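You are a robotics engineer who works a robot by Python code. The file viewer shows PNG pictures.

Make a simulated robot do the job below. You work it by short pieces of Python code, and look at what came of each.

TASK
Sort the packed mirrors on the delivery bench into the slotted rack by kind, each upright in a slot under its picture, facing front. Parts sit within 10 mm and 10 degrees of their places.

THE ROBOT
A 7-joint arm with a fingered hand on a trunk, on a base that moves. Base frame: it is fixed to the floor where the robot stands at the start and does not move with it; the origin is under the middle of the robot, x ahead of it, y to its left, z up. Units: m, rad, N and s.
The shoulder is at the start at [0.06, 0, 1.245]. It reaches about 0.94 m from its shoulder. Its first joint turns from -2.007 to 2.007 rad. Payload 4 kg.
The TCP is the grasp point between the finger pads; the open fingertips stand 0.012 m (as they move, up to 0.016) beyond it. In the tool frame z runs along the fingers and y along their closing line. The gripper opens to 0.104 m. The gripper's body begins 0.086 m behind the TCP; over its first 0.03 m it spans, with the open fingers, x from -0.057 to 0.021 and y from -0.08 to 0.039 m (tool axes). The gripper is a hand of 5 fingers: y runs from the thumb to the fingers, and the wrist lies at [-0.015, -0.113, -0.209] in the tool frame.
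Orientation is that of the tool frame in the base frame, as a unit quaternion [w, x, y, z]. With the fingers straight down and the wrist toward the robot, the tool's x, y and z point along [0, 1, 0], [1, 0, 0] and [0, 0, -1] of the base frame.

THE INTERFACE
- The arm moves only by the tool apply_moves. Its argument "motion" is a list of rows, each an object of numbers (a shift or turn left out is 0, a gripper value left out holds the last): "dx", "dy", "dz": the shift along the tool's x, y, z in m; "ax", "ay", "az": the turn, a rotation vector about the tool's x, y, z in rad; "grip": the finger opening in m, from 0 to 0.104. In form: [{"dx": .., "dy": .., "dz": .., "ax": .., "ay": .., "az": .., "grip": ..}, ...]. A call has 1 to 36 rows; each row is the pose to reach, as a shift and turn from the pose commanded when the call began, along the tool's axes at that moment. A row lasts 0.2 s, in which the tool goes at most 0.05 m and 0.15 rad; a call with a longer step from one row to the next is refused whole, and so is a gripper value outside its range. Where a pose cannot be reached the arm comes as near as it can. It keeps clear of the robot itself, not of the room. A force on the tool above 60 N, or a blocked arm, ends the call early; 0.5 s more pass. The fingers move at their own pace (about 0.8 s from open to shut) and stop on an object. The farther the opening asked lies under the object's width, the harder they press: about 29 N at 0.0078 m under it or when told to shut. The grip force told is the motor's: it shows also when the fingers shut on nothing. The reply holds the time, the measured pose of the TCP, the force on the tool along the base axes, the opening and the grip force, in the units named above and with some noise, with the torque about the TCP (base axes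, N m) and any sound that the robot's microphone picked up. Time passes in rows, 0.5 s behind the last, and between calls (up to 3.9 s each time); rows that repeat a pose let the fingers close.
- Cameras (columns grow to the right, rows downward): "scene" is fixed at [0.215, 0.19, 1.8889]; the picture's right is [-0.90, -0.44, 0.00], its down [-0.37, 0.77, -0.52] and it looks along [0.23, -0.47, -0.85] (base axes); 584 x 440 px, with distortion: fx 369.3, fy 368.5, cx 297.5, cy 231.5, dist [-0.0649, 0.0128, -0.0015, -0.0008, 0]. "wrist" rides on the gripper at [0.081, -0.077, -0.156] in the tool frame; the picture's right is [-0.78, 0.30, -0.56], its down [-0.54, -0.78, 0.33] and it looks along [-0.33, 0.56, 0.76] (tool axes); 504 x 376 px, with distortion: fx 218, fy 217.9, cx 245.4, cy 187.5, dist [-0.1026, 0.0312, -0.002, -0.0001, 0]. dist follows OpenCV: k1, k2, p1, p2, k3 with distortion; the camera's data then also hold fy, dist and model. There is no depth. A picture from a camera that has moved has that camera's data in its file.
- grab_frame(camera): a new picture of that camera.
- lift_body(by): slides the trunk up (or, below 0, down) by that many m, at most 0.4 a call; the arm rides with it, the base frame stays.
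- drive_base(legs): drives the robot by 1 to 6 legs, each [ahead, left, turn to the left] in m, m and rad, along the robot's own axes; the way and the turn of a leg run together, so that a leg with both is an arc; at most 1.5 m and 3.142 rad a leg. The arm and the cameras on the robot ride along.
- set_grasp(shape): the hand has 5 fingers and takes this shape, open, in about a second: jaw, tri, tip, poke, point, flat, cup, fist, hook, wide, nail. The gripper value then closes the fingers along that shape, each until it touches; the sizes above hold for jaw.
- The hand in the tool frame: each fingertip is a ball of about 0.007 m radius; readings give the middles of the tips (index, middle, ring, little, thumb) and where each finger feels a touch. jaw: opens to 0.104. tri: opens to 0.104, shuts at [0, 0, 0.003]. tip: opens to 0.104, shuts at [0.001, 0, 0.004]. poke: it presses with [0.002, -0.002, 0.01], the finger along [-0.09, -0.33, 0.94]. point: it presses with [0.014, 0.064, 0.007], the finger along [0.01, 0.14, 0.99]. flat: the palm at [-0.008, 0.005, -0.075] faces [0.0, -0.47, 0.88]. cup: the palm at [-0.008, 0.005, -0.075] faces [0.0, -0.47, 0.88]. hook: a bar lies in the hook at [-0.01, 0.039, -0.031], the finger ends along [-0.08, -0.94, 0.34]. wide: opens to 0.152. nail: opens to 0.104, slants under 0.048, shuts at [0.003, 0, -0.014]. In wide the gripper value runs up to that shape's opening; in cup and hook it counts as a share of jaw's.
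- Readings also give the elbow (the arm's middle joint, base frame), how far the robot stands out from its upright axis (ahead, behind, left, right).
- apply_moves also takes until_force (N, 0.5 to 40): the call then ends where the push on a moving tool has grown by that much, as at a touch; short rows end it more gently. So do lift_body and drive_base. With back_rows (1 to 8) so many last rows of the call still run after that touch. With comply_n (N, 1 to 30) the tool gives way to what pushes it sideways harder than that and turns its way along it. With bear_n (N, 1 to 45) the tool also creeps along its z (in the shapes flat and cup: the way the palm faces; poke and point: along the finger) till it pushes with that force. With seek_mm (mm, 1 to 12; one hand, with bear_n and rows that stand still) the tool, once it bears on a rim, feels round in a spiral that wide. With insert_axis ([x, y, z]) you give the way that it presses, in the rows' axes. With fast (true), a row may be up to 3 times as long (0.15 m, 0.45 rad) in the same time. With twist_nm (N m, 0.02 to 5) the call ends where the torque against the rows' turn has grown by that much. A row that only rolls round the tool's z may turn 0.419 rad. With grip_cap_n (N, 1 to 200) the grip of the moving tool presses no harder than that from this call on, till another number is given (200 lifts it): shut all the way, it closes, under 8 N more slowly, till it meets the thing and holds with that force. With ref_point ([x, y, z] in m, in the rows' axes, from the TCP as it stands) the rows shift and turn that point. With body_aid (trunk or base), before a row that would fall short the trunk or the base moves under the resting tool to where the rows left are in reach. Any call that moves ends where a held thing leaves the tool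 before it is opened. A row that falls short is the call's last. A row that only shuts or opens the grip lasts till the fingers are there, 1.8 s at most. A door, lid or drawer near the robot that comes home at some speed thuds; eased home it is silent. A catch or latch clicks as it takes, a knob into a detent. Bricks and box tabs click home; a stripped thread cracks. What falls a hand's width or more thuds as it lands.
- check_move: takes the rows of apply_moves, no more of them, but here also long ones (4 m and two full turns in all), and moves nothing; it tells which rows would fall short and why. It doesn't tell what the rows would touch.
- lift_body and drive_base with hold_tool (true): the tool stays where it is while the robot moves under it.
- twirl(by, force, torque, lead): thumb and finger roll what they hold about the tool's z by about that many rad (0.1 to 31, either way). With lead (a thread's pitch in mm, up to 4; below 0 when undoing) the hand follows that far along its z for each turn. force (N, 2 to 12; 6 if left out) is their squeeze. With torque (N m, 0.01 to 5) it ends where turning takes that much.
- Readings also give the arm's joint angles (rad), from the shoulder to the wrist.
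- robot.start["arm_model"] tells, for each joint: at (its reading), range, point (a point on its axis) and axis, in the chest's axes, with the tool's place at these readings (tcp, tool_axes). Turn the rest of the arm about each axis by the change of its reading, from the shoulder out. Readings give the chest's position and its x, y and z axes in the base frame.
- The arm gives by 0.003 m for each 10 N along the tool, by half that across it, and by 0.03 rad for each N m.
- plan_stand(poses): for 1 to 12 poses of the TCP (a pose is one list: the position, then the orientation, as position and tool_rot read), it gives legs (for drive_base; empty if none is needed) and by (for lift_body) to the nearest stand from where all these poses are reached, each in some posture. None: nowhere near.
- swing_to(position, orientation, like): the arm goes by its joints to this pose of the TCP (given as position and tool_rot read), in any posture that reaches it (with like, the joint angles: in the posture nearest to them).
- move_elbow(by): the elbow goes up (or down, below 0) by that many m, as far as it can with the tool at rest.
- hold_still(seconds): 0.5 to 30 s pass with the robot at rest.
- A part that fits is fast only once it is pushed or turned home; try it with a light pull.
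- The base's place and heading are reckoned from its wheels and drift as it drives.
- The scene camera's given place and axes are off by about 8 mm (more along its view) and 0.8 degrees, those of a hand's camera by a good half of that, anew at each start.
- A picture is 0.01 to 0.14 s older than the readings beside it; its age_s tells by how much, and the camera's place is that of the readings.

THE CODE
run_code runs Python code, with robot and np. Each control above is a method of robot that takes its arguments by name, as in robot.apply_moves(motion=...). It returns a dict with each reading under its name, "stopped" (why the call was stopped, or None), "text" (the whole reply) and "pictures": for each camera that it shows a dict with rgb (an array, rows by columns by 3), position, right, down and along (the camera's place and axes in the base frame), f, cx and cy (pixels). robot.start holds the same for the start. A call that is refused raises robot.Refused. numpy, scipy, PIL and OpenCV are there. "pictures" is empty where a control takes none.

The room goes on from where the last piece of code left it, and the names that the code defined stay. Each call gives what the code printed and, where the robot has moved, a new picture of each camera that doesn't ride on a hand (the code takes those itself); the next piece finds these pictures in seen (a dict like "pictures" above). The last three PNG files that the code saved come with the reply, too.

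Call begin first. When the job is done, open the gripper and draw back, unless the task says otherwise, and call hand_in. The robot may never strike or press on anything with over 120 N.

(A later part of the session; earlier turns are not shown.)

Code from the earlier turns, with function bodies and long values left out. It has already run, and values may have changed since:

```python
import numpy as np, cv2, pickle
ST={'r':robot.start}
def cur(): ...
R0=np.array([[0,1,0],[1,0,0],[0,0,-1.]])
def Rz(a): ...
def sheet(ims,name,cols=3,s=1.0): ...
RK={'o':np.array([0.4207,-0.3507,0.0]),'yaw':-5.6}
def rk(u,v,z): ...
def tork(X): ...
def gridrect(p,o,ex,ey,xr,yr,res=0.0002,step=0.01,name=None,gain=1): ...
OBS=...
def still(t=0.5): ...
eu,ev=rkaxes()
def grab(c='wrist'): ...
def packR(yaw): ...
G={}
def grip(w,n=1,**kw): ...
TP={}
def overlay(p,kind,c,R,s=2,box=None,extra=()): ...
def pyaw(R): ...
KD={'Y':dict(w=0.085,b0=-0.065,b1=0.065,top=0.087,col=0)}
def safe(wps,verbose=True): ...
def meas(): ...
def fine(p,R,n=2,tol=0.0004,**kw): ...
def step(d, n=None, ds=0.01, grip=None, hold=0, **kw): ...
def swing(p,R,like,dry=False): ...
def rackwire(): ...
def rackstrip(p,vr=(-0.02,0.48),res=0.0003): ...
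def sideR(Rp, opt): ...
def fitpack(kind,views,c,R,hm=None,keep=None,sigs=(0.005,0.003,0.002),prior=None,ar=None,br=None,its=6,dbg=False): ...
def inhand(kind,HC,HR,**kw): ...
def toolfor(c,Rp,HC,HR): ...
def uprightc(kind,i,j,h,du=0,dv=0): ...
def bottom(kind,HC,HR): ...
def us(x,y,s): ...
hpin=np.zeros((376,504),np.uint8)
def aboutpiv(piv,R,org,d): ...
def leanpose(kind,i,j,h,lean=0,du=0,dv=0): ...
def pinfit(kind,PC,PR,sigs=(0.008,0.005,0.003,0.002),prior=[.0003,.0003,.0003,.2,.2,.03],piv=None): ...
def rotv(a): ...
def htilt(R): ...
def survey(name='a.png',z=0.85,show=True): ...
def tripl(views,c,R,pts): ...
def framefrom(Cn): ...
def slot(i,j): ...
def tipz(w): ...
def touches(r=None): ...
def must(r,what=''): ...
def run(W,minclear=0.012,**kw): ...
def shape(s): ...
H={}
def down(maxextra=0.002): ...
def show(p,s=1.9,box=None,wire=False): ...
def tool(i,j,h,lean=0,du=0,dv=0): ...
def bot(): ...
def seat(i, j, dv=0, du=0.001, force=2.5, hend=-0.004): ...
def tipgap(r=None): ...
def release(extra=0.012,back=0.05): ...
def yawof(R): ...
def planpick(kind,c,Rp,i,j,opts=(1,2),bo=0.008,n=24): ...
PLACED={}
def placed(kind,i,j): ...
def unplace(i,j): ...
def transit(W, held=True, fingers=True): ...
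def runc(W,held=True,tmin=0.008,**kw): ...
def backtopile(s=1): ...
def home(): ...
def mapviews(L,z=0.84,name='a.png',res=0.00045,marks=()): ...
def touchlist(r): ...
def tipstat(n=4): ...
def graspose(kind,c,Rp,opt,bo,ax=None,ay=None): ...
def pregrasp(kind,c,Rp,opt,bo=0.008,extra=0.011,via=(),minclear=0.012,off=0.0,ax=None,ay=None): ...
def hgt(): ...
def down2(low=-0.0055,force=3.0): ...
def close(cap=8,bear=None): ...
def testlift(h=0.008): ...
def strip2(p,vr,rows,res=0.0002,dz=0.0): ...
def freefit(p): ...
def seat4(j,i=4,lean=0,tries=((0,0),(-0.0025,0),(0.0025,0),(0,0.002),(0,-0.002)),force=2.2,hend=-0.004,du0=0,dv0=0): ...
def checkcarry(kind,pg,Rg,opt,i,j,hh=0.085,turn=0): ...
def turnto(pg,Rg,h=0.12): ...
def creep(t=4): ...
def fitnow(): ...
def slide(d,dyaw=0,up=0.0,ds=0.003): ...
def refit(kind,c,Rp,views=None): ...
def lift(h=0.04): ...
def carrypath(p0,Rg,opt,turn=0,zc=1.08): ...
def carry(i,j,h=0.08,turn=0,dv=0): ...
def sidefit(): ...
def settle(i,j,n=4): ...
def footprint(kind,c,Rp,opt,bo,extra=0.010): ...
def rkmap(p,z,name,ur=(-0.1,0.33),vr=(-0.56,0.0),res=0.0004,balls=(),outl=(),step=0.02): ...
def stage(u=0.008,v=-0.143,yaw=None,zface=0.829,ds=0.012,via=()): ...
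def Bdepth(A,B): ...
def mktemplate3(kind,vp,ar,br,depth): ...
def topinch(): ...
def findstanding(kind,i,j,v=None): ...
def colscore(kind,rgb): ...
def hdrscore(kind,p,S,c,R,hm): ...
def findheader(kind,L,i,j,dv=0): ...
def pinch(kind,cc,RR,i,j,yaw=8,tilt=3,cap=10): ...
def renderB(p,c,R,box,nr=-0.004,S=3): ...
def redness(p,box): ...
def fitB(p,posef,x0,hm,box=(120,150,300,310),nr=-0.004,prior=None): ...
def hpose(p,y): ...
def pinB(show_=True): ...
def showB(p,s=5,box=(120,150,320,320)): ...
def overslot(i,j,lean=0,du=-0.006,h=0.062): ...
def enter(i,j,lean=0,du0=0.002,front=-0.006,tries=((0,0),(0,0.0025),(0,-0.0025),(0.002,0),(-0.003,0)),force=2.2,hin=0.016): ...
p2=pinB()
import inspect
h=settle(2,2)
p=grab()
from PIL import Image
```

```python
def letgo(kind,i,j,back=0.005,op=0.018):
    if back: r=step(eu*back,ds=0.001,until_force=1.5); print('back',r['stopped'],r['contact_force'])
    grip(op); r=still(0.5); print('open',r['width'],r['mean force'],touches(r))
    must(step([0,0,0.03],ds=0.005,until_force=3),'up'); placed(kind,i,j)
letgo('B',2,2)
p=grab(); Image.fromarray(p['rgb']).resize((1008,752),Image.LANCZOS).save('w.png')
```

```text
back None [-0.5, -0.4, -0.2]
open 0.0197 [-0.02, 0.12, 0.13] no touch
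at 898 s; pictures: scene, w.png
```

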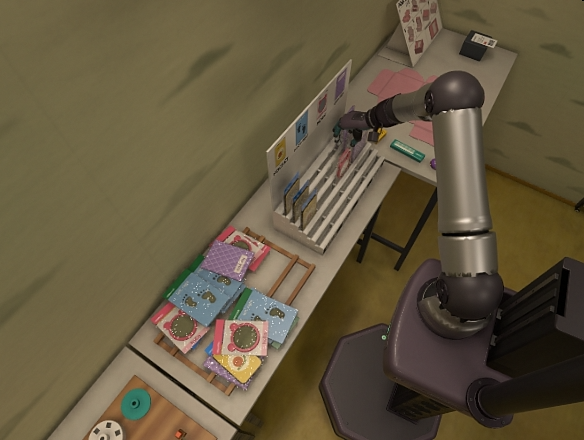

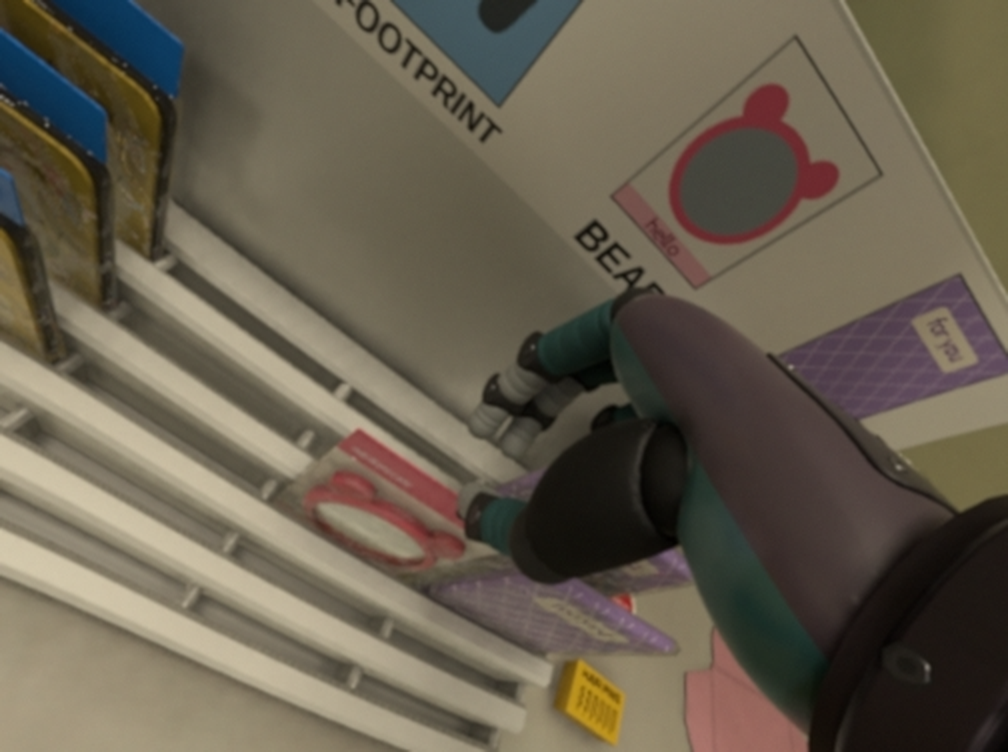

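```python
home()
names='survey refit fitpack packR pyaw overlay sheet gridtop gridrect rkmap footprint mktemplate turnto graspose checkcarry pregrasp down2 close tipstat testlift hgt slide stage lift sidefit carry seat leanpose pinfit fitB colscore hdrscore hpose runc safe fine go path run swing'.split()
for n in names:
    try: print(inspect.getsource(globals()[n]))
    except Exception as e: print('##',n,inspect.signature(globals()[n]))
print(KD); print(G.keys()); print({k:{a:(b if np.size(b)<8 else np.shape(b)) for a,b in v.items()} for k,v in TP.items()})
```

```text
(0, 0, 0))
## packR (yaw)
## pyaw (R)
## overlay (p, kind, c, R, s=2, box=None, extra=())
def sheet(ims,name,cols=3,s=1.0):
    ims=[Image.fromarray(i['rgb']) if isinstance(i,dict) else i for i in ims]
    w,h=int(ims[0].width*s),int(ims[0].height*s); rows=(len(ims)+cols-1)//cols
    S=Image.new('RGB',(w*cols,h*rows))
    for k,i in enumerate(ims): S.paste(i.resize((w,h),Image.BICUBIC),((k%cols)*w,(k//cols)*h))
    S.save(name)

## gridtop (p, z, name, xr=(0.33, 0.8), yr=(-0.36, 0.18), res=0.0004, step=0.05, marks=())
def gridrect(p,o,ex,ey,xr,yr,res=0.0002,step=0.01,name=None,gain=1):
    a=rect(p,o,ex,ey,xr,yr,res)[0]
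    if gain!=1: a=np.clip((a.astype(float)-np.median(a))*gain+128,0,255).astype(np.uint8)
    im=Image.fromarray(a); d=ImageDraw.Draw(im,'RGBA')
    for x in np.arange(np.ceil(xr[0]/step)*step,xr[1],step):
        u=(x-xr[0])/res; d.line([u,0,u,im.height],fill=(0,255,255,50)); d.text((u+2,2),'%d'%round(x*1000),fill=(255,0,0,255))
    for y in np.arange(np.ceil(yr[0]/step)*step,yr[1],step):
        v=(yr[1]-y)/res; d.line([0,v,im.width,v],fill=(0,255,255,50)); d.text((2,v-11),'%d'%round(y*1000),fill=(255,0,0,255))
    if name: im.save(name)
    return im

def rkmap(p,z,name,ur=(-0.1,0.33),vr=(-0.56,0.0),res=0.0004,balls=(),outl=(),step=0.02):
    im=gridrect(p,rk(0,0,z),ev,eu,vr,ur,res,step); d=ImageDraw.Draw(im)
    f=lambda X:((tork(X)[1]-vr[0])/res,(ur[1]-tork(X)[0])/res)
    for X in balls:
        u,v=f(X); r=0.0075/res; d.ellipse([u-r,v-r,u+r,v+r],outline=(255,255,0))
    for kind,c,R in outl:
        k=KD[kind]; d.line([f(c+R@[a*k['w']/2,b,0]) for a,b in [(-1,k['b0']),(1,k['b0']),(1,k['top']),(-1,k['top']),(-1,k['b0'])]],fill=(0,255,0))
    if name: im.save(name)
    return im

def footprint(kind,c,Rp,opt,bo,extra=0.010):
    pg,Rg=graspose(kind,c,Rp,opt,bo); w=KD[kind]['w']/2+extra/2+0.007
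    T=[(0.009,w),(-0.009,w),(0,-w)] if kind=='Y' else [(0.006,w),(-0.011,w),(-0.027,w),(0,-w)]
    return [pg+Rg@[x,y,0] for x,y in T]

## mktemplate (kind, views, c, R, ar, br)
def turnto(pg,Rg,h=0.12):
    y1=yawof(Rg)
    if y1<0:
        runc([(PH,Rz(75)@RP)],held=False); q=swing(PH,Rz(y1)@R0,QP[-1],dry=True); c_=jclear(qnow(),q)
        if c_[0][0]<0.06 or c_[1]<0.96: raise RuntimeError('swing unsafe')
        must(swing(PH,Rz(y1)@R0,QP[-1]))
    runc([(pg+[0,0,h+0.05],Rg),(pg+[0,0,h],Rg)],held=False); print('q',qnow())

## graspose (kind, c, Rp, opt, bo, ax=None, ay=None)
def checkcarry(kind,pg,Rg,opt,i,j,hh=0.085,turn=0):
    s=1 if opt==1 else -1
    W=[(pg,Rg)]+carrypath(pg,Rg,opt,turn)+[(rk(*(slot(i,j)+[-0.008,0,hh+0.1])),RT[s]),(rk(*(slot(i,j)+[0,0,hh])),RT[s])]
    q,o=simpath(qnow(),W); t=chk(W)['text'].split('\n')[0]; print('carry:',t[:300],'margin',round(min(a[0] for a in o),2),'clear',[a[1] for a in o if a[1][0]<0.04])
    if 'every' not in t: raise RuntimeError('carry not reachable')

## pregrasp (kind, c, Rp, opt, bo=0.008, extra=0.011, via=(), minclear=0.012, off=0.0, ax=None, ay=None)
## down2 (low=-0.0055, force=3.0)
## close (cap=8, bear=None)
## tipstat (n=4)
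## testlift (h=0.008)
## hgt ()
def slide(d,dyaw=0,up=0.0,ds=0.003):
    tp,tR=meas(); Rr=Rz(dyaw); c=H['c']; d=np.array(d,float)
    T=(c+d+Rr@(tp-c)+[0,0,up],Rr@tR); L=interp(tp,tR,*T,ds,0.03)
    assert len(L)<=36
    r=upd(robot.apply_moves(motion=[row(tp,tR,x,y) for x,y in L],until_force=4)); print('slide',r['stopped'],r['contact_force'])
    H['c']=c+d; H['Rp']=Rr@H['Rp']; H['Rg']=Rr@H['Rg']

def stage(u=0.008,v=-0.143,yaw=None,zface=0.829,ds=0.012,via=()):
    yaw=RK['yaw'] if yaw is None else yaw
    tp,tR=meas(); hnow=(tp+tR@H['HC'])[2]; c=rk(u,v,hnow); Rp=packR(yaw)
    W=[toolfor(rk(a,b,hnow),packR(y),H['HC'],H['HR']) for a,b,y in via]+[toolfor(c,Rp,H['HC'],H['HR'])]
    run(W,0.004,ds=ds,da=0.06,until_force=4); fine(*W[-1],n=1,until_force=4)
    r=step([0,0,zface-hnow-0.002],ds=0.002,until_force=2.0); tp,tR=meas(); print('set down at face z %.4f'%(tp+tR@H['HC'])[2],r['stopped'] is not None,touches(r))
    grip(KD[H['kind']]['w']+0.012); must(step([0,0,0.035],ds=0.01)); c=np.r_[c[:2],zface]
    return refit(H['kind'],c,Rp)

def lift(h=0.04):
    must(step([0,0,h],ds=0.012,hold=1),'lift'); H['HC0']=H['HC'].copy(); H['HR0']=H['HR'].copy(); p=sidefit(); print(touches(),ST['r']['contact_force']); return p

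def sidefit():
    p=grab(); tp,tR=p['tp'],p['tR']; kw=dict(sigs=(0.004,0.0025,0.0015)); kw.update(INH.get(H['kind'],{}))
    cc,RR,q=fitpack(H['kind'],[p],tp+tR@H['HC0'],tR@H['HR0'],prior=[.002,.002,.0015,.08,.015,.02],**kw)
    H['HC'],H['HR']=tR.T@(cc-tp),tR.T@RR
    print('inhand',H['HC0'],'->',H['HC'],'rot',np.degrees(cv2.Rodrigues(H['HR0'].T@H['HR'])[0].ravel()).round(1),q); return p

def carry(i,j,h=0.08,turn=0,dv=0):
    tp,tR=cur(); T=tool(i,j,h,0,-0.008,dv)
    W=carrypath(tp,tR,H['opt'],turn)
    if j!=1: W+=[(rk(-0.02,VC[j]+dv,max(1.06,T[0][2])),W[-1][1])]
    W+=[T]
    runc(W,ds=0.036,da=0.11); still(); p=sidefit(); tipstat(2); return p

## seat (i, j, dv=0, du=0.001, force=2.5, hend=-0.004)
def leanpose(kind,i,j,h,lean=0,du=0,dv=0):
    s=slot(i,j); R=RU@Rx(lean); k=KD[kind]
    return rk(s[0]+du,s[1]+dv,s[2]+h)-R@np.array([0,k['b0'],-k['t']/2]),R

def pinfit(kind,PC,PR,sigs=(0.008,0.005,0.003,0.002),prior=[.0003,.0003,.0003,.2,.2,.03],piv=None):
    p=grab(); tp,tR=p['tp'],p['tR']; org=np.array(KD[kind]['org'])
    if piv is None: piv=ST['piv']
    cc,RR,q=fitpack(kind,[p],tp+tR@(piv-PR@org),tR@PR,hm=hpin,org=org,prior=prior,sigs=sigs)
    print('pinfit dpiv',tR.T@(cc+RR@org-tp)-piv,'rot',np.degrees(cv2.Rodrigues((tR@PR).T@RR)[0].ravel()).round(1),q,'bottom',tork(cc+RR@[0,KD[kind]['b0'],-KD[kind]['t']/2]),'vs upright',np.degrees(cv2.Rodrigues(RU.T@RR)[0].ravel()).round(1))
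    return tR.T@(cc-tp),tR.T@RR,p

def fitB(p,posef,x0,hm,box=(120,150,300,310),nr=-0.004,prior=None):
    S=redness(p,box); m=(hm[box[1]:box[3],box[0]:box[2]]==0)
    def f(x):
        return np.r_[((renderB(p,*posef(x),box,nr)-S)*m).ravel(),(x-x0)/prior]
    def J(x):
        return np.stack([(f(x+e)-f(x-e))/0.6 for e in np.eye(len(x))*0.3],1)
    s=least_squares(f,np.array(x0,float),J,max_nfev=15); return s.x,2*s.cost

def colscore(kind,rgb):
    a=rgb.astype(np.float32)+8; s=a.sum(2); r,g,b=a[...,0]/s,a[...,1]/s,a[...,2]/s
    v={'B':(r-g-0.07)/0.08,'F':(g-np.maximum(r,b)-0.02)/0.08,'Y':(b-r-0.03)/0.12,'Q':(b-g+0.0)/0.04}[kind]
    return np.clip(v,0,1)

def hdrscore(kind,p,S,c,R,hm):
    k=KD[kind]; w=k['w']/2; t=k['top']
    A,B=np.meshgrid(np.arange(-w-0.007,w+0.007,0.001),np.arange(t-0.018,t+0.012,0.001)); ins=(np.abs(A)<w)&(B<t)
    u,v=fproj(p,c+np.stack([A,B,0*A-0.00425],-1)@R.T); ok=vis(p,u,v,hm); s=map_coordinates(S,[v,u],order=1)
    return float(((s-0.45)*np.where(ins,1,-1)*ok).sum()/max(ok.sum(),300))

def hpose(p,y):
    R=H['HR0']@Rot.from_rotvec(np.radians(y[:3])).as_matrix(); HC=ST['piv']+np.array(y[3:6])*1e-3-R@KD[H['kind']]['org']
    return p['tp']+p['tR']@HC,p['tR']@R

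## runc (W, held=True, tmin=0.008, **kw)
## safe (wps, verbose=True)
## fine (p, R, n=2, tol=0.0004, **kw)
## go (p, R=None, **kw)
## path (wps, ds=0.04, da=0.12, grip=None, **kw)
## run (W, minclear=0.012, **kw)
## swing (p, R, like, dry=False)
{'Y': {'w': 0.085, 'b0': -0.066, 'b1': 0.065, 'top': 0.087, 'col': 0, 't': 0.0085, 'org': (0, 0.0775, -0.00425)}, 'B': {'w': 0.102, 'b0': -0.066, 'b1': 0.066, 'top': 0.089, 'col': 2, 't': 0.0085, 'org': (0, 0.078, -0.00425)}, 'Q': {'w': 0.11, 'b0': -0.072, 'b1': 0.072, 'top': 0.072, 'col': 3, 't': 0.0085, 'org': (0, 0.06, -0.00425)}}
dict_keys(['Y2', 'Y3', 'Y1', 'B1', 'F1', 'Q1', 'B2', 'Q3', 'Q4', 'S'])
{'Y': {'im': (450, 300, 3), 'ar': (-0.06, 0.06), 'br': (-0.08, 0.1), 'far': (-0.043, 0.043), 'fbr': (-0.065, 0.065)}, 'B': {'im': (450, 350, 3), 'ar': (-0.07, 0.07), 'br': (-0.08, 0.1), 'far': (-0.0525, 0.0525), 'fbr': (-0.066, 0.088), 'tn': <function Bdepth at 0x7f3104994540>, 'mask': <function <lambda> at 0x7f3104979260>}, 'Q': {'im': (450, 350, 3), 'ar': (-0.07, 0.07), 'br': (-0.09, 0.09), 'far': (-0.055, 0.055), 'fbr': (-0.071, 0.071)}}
at 903 s; pictures: scene
```

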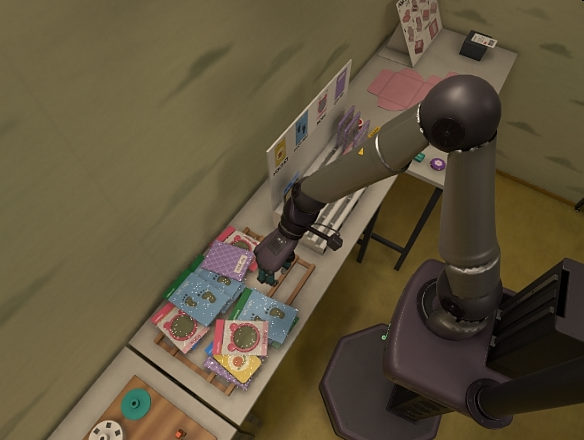

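```python
V=survey()
print(len(V),[tork(v['position']).round(3) for v in V])
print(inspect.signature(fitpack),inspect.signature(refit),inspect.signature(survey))
for k,v in enumerate(V): rkmap(v,0.846,'m%d.png'%k,res=0.0005)
print(G['B1'],G['F1'])
```

```text
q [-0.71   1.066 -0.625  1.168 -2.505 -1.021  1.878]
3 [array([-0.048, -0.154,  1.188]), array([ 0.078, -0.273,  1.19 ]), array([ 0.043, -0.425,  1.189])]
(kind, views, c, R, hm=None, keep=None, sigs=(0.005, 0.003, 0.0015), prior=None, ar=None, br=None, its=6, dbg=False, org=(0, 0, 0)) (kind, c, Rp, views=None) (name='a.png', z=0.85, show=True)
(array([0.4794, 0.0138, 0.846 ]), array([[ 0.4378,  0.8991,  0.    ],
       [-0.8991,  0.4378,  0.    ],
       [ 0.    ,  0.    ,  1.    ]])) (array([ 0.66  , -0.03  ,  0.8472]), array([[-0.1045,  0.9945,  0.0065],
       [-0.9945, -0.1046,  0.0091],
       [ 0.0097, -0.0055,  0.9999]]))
at 910 s; pictures: scene, m0.png, m1.png, m2.png
```

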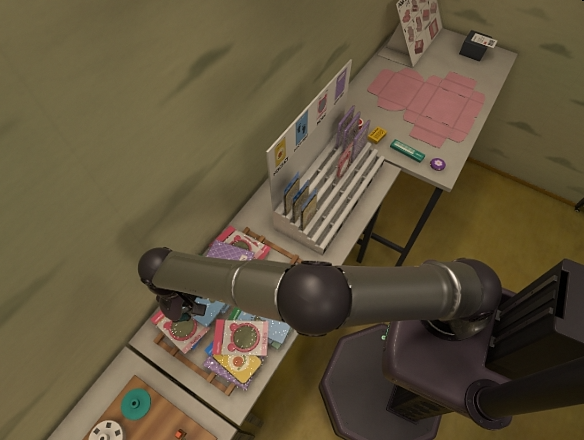

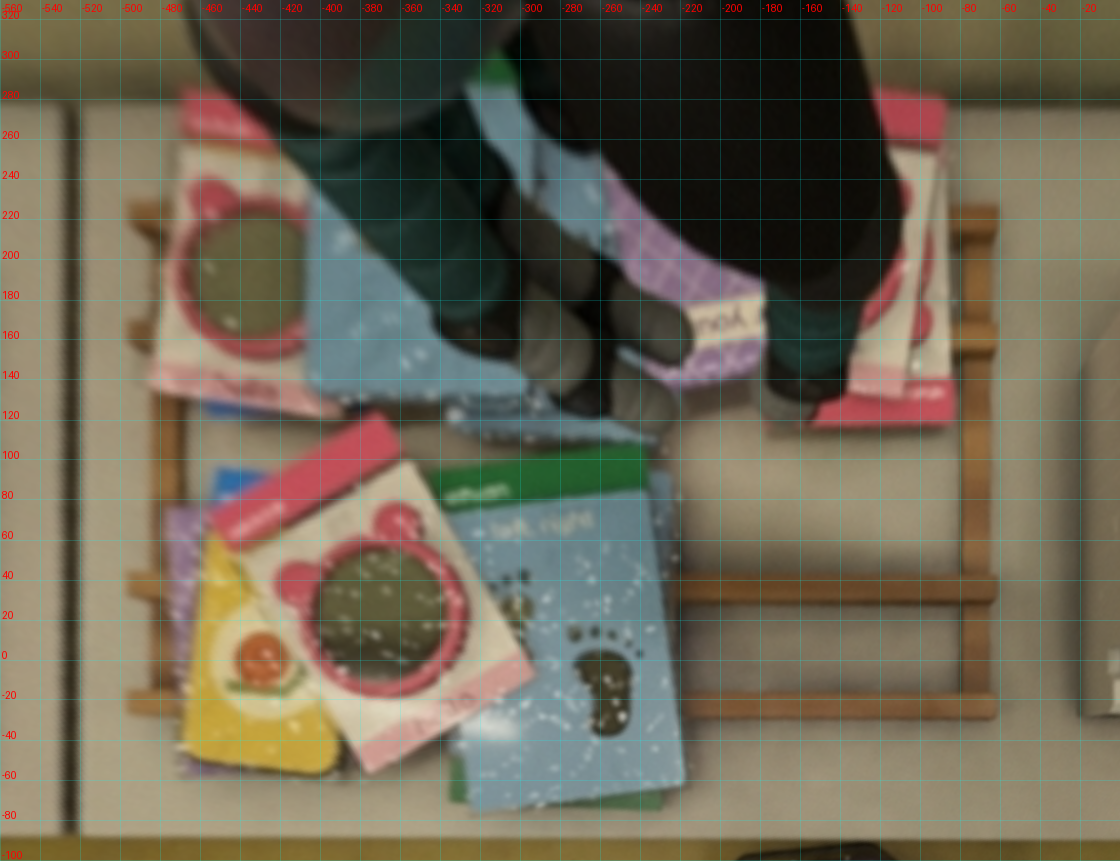

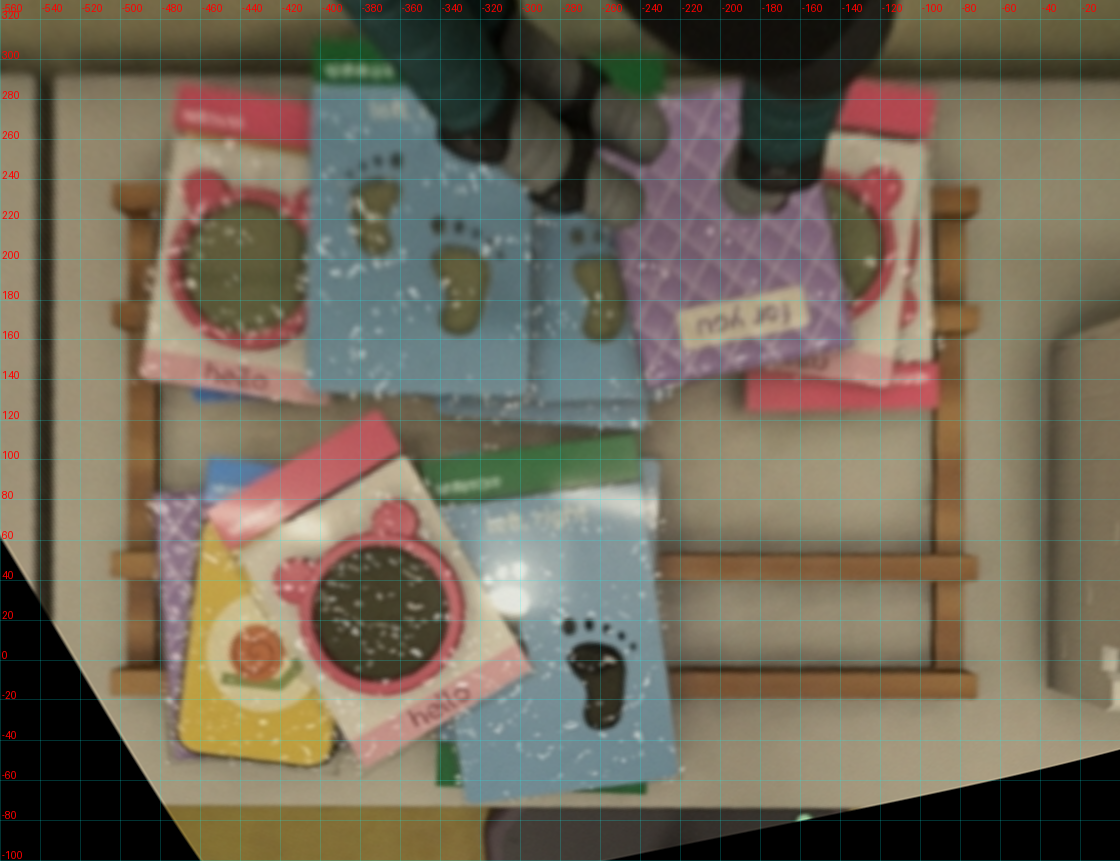

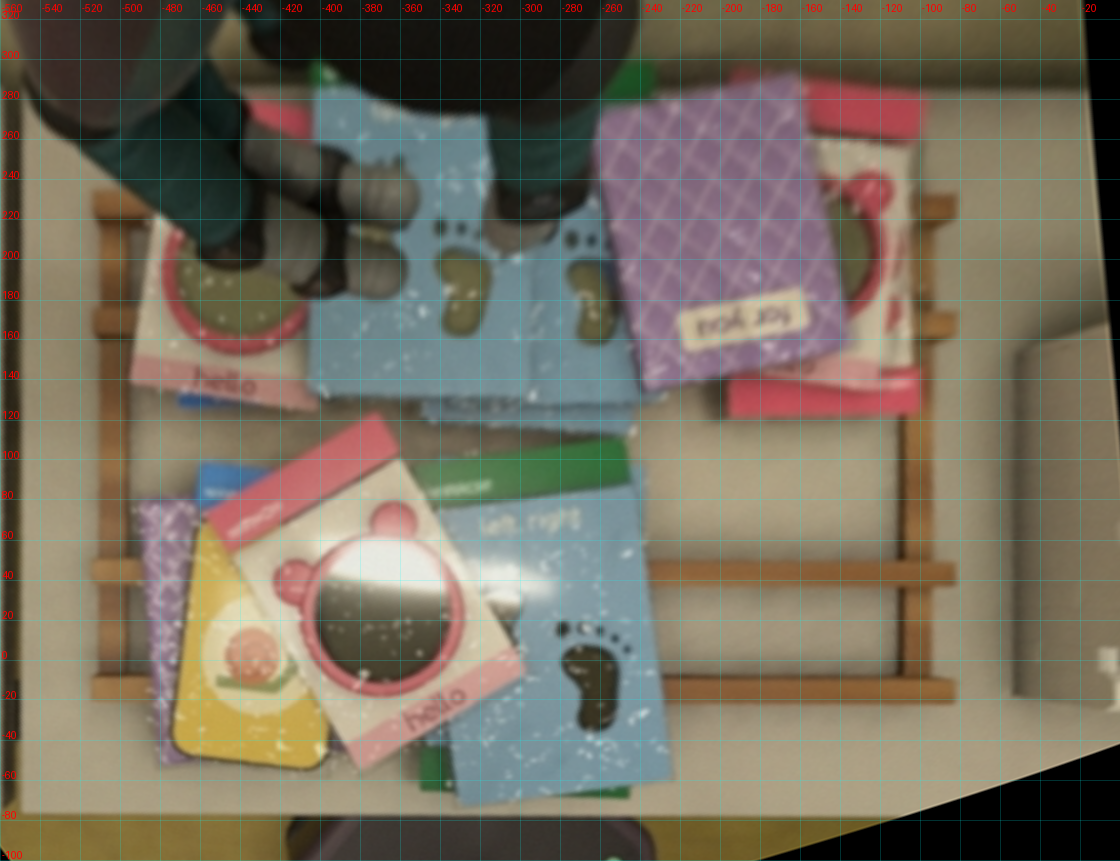

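```python
r=fitpack('Q',V,rk(0.214,-0.199,0.846),packR(185)); c,Rp=r[0],r[1]; print(tork(c),pyaw(Rp),r[2],Rp[:,2])
G['Q2']=(c,Rp)
pg,Rg=graspose('Q',c,packR(pyaw(Rp)),2,0.012); print(tork(pg),yawof(Rg))
rb=fitpack('B',V,rk(0.205,-0.155,0.8375),packR(-11)); print('B4',tork(rb[0]),pyaw(rb[1]),rb[2])
rkmap(V[2],0.846,'a.png',ur=(0.08,0.33),vr=(-0.36,-0.05),res=0.0003,balls=footprint('Q',c,packR(pyaw(Rp)),2,0.012),outl=[('Q',c,Rp),('B',rb[0],rb[1])])
print(ST.keys(), H.keys())
```

```text
[ 0.2165 -0.1993  0.8462] -173.191491302757 [0.52 0.66 0.81] [-0.0016 -0.0107  0.9999]
[ 0.2048 -0.1968  0.8462] 96.80850869724303
B4 [ 0.2084 -0.1532  0.8394] -14.963122919861759 [0.35 0.42 0.55]
dict_keys(['r', 'piv']) dict_keys(['kind', 'HR', 'HC', 'HR0'])
at 910 s; pictures: a.png
```

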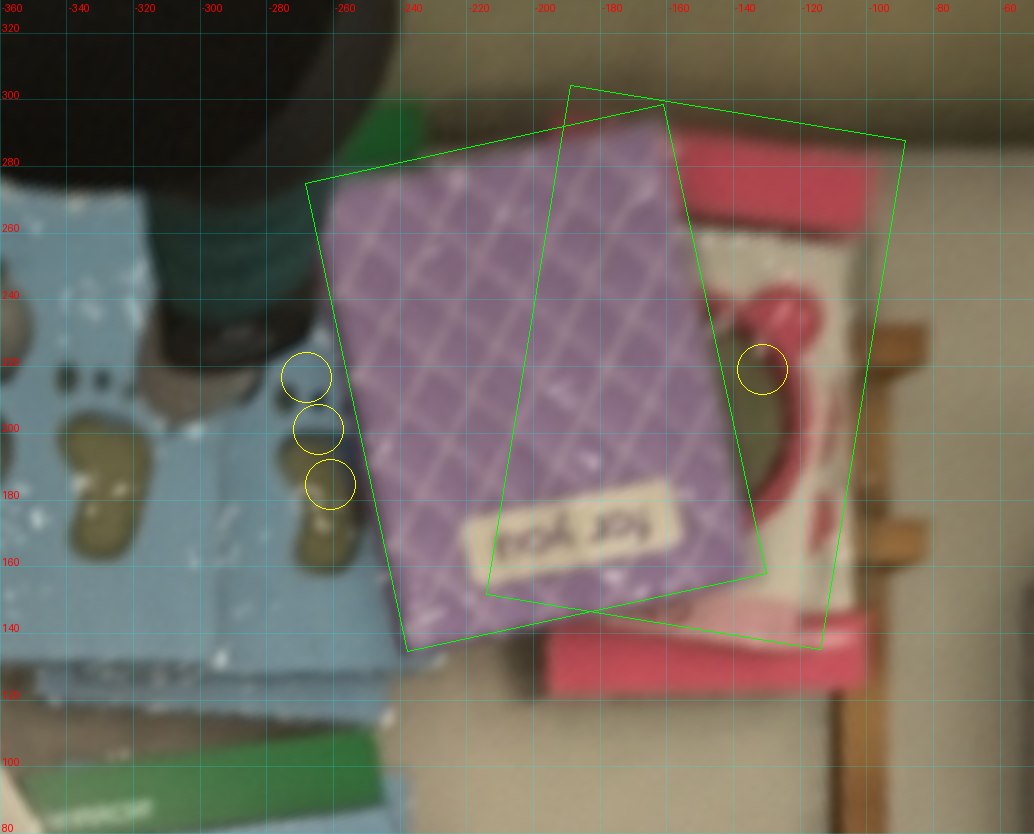

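```python
Rp=packR(pyaw(Rp)); c=np.r_[c[:2],0.846]
pg,Rg=graspose('Q',c,Rp,2,0.012)
shape('wide'); turnto(pg,Rg)
c,Rp=refit('Q',c,Rp)[:2]; print(tork(c),pyaw(Rp))
p=grab(); overlay(p,'Q',c,Rp).save('a.png')
```

```text
q [ 0.086  1.367 -0.283  0.724 -2.238 -1.454  0.988]
refit [ 0.0011 -0.0008  0.    ] -173.5 [0.76]
[ 0.2177 -0.1986  0.846 ] -173.5277016834731
at 913 s; pictures: scene, a.png
```

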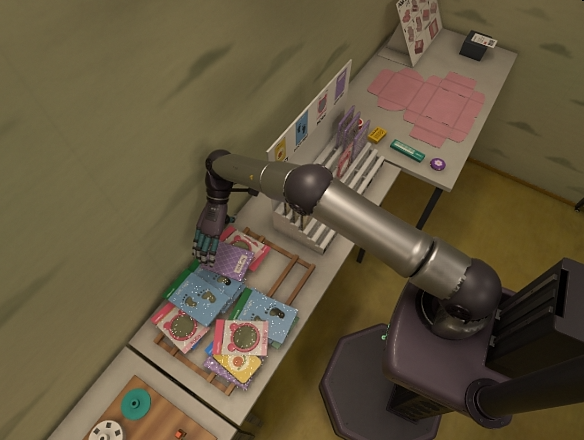

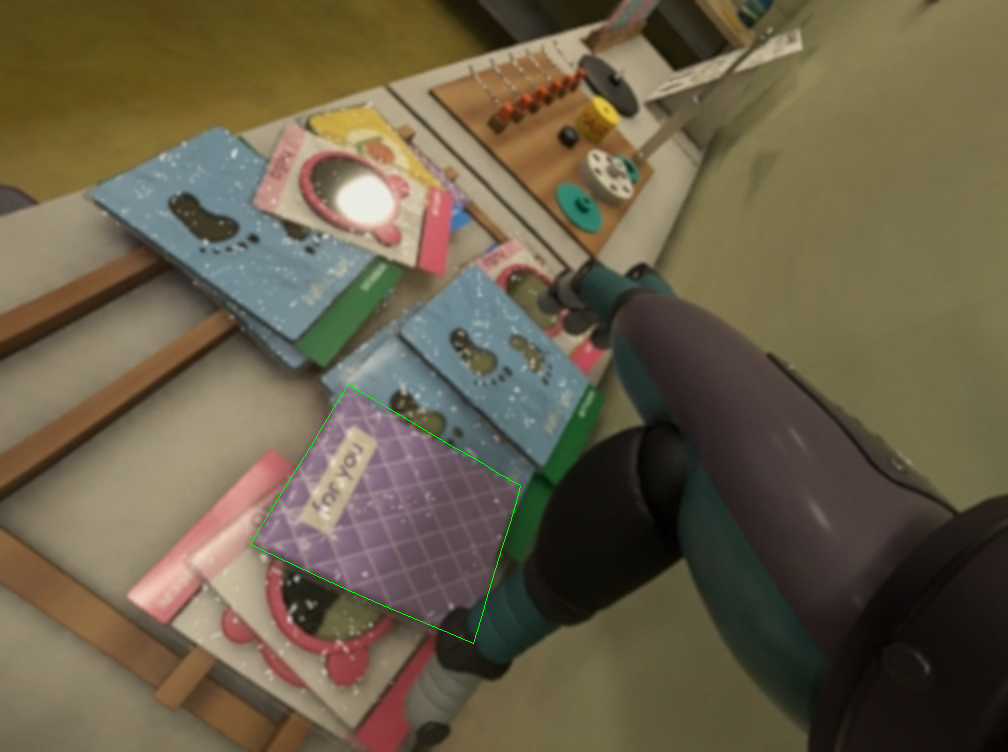

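```python
pregrasp('Q',c,Rp,2,0.004,extra=0.010,ax=0,ay=3); down2(low=-0.004,force=2.0); print(hgt())
p=grab(); overlay(p,'Q',c,Rp).save('a.png'); print(touches())
```

```text
q [ 0.08  1.42 -0.29  0.66 -2.24 -1.44  1.02] m 0.57 e 0.000 jump 0.06 (0.016, 'wall', 18) elb [-0.04 -0.15  1.32]
  q [ 0.12  1.69 -0.28  0.4  -2.23 -1.4   1.03] m 0.37 e 0.000 jump 0.09 (0.016, 'wall', 18) elb [-0.04 -0.13  1.22]
gap 0.1192
down: h -0.0022 touched touch: [-, [-0.0162, 0.0705, 0.0066], -, -, -] [-0.1, -0.3, 1.4]
-0.0022272086364879535
touch: [-, [-0.0162, 0.0705, 0.0066], -, -, -]
at 924 s; pictures: scene, a.png
```

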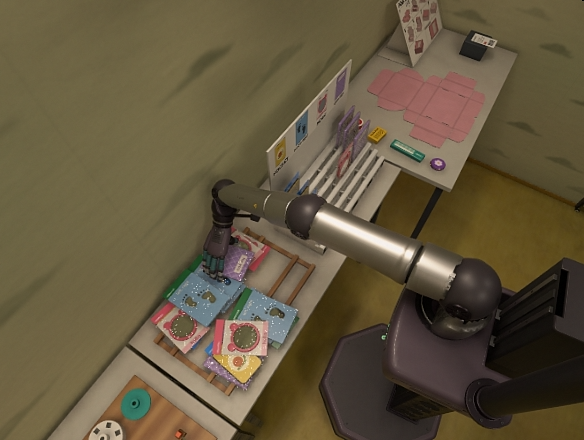

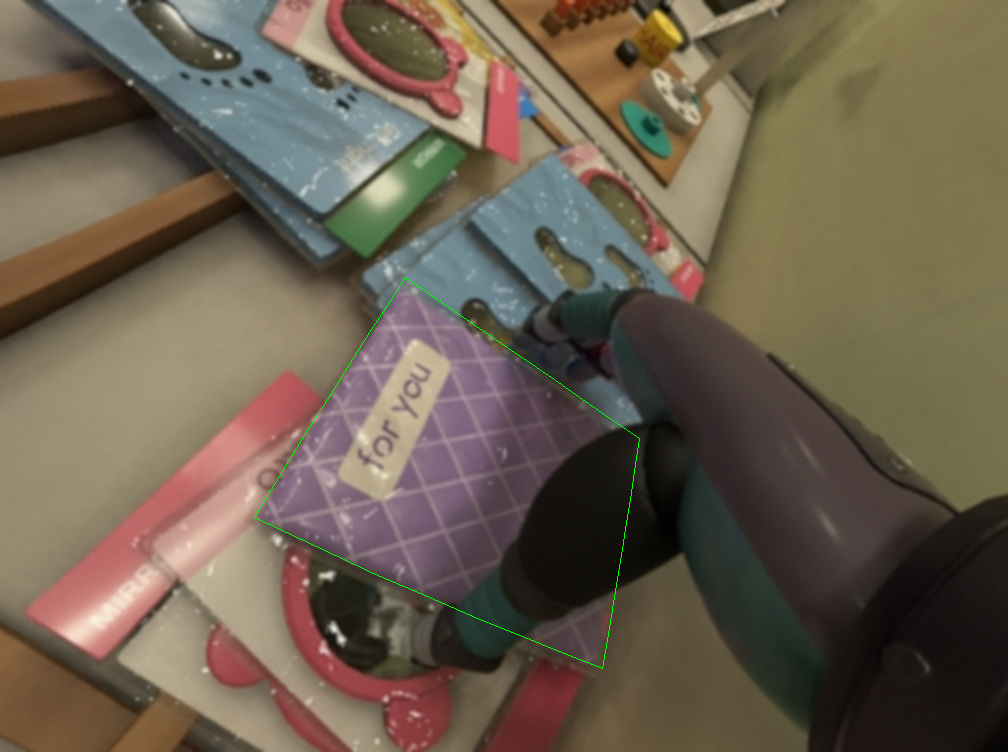

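```python
step([0,0,0.0005]); close(4); testlift(0.004); print(hgt())
p=grab(); tp,tR=meas(); overlay(p,'Q',tp+tR@H['HC'],tR@H['HR']).save('a.png'); print(touches())
```

```text
closed h -0.0004 4.1 [-0.09, 0.6, 4.2] None
  tips: i ctr 1.8 touch 0.9 (dy -6.3); m ctr 2.2 touch 8.9 (dy 2.7); r ctr -0.4 touch 0.0 (dy -5.8); t ctr 0.2 touch 1.2 (dy 6.6) F [ 0.1 -0.1  4.6] gap 0.1095
  tips: i ctr 1.7 touch 2.1 (dy -4.9); m ctr 2.0 touch 1.8 (dy -6.2); r ctr -0.1 touch 0.7 (dy -5.9); t ctr -0.3 touch 1.1 (dy 6.4) F [ 0.1  0.2 -0.5] gap 0.1079
  tips: i ctr 2.6 touch 4.5 (dy -4.9); m ctr 3.8 touch 4.0 (dy -5.2); t ctr 1.1 touch 4.8 (dy 4.8) F [-0.1  1.1  3.9] gap 0.1058
0.003412883621304429
touch: [[0.0061, 0.052, 0.0046], [-0.0117, 0.0522, 0.0044], -, -, [-0.0003, -0.0578, 0.0049]]
at 933 s; pictures: scene, a.png
```

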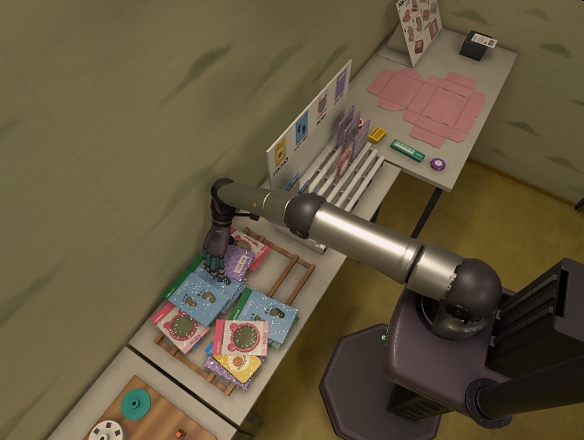

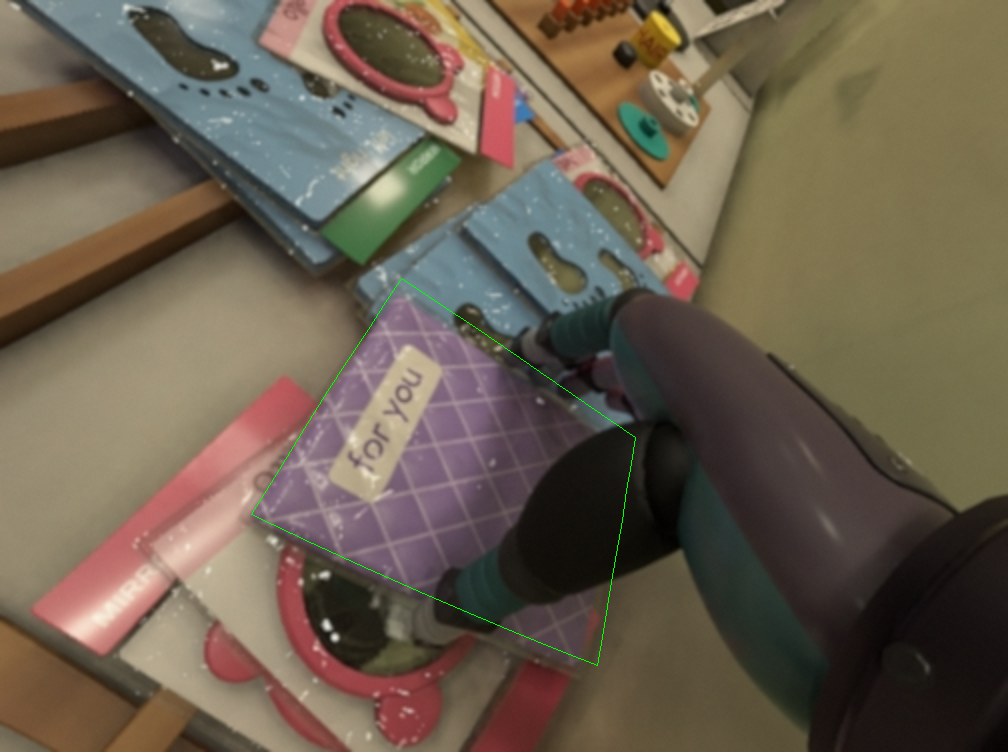

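```python
grip(0.118); print(tipgap()); step([0,0,0.0002-hgt()],n=2); print(hgt())
r=grip(0.100,1,grip_cap_n=2.0); r=still(0.6); print(r['width'],r['grip_force'],r['mean force'],tipgap()); tipstat(2)
p=grab(); c,Rp=fitpack('Q',[p],c,Rp,prior=[.004,.004,.0003,.002,.002,.05])[:2]; print(tork(c),pyaw(Rp)); overlay(p,'Q',c,Rp).save('a.png')
```

```text
0.1181
0.0019092705166844355
0.1075 2.0 [0.11, 0.09, 1.74] 0.1087
  tips: i ctr 1.5 touch 3.1 (dy -6.2); r ctr -0.3 touch 1.1 (dy -6.4); t ctr 0.9 touch 2.5 (dy 5.9) F [-0.3  0.2  1.6] gap 0.1087
[ 0.2172 -0.1976  0.846 ] -174.4502808539567
at 938 s; pictures: scene, a.png
```

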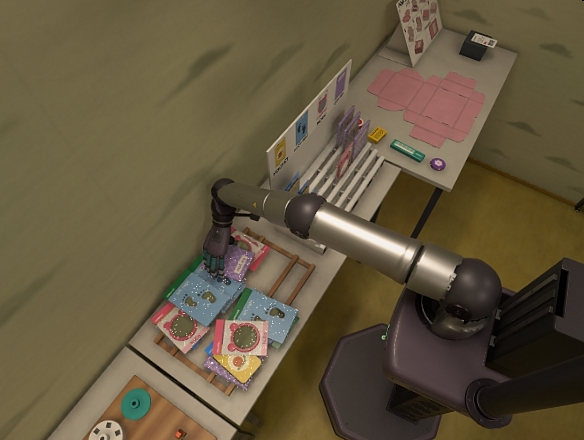

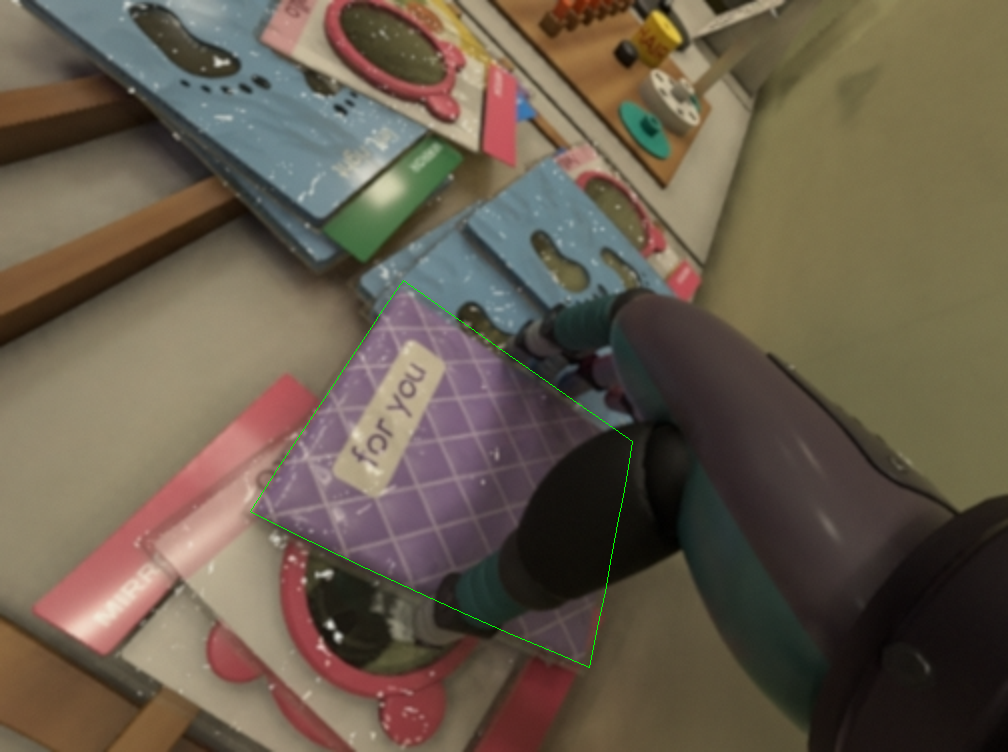

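```python
H['c']=c.copy(); H['Rp']=packR(pyaw(Rp))
tp,tR=meas()
for (u,v,yr) in [(0.205,-0.153,178),(0.195,-0.153,178),(0.2,-0.153,174)]:
    dy=(yr+RK['yaw']-pyaw(Rp)+180)%360-180; d=rk(u,v,0.846)-c; Rr=Rz(dy); T=(c+d+Rr@(tp-c),Rr@tR); print(dy,d); safe([T]); safe([T,(T[0]-[0,0,0.006],T[1]),(T[0]+[0,0,0.05],T[1])])
print(OBS)
```

```text
-13.09242336653017 [-0.0165 -0.0432  0.    ]
  q [ 0.15  1.55 -0.29  0.72 -2.12 -1.23  0.99] m 0.52 e 0.000 jump 0.11 (0.001, 'board', 17) elb [-0.04 -0.12  1.27]
  check: every row is in reach
  q [ 0.15  1.55 -0.29  0.72 -2.12 -1.23  0.99] m 0.52 e 0.000 jump 0.11 (0.001, 'board', 17) elb [-0.04 -0.12  1.27]
  q [ 0.16  1.56 -0.29  0.7  -2.12 -1.23  0.99] m 0.67 e 0.000 jump 0.02 (0.001, 'board', 17) elb [-0.04 -0.12  1.27]
  q [ 0.14  1.42 -0.3   0.82 -2.13 -1.26  0.99] m 0.73 e 0.000 jump 0.07 (0.001, 'board', 17) elb [-0.04 -0.13  1.32]
  check: every row is in reach
-13.09242336653017 [-0.0264 -0.0423  0.    ]
  q [ 0.15  1.52 -0.29  0.79 -2.12 -1.21  0.95] m 0.55 e 0.000 jump 0.14 (-0.001, 'board', 17) elb [-0.04 -0.12  1.28]
  check: every row is in reach
  q [ 0.15  1.52 -0.29  0.79 -2.12 -1.21  0.95] m 0.55 e 0.000 jump 0.14 (-0.001, 'board', 17) elb [-0.04 -0.12  1.28]
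  q [ 0.15  1.53 -0.29  0.78 -2.12 -1.21  0.95] m 0.74 e 0.000 jump 0.02 (-0.001, 'board', 17) elb [-0.04 -0.12  1.28]
  q [ 0.13  1.4  -0.3   0.89 -2.13 -1.24  0.96] m 0.73 e 0.000 jump 0.07 (-0.0, 'board', 17) elb [-0.04 -0.13  1.32]
  check: every row is in reach
-17.09242336653017 [-0.0214 -0.0427  0.    ]
  q [ 0.15  1.51 -0.28  0.81 -2.09 -1.17  0.99] m 0.56 e 0.000 jump 0.15 (-0.002, 'board', 17) elb [-0.04 -0.12  1.29]
  check: every row is in reach
  q [ 0.15  1.51 -0.28  0.81 -2.09 -1.17  0.99] m 0.56 e 0.000 jump 0.15 (-0.002, 'board', 17) elb [-0.04 -0.12  1.29]
  q [ 0.15  1.52 -0.28  0.8  -2.09 -1.17  0.99] m 0.76 e 0.000 jump 0.02 (-0.002, 'board', 17) elb [-0.04 -0.12  1.28]
  q [ 0.13  1.39 -0.3   0.91 -2.1  -1.2   1.  ] m 0.76 e 0.000 jump 0.07 (-0.002, 'board', 17) elb [-0.04 -0.13  1.33]
  check: every row is in reach
{'wall': ([0.327, -3, 0], [1, 3, 3]), 'board': ([0.163, -0.006, 0.8], [0.171, 0.466, 1.192]), 'table': ([-0.094, -2, 0.76], [0.33, 0.49, 0.8]), 'table2': ([-0.29, 0.48, 0.76], [0.33, 2, 0.83]), 'w0': ([-0.026, -0.004, 0.8], [0.17, 0.466, 0.845]), 'w1': ([0.006200000000000001, -0.004, 0.8], [0.17, 0.466, 0.863]), 'w2': ([0.038400000000000004, -0.004, 0.8], [0.17, 0.466, 0.881]), 'w3': ([0.0706, -0.004, 0.8], [0.17, 0.466, 0.899]), 'w4': ([0.1028, -0.004, 0.8], [0.17, 0.466, 0.9169999999999999]), 'w5': ([0.135, -0.004, 0.8], [0.17, 0.466, 0.9169999999999999]), 'p40': ([np.float64(0.1168), np.float64(0.004299999999999994), np.float64(0.8855)], [np.float64(0.1408), np.float64(0.0953), np.float64(1.0385)]), 'p30': ([np.float64(0.0846), np.float64(0.004299999999999994), np.float64(0.8674999999999999)], [np.float64(0.10859999999999999), np.float64(0.0953), np.float64(1.0205)]), 'p20': ([np.float64(0.0524), np.float64(0.004299999999999994), np.float64(0.8495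)], [np.float64(0.0764), np.float64(0.0953), np.float64(1.0025)]), 'p43': ([np.float64(0.1168), np.float64(0.34400000000000003), np.float64(0.8855)], [np.float64(0.1408), np.float64(0.46), np.float64(1.0294999999999999)]), 'p33': ([np.float64(0.0846), np.float64(0.34400000000000003), np.float64(0.8674999999999999)], [np.float64(0.10859999999999999), np.float64(0.46), np.float64(1.0114999999999998)]), 'p23': ([np.float64(0.0524), np.float64(0.34400000000000003), np.float64(0.8495)], [np.float64(0.0764), np.float64(0.46), np.float64(0.9934999999999999)]), 'p22': ([np.float64(0.0524), np.float64(0.2288), np.float64(0.8495)], [np.float64(0.0764), np.float64(0.3368), np.float64(1.0045)])}
at 938 s; pictures: scene
```

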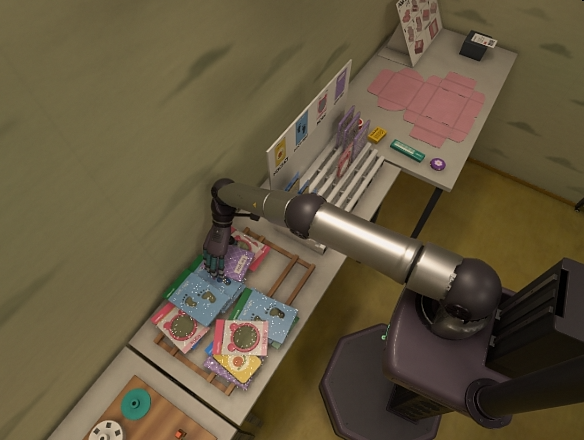

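```python
grip(0.120,1,grip_cap_n=6); must(step([0,0,0.04],ds=0.01))
LF=[]
for P,R in [(rk(0.20,-0.24,0.98),Rz(84)@R0),(rk(0.20,-0.27,1.03),rotv(-0)@Rz(75)@R0),(rk(0.215,-0.34,1.02),Rz(65)@R0)]:
    runc([(P,R)],held=False); still(); LF.append(grab())
sheet(LF,'a.png',cols=2,s=1.3)
c0=np.array([0.668,-0.03,0.846]); R_=packR(-6)
sheet([gridrect(p,c0,R_[:,0],R_[:,1],(-0.08,0.08),(-0.1,0.115),res=0.0003) for p in LF],'b.png',cols=3)
```

```text
at 946 s; pictures: scene, a.png, b.png
```

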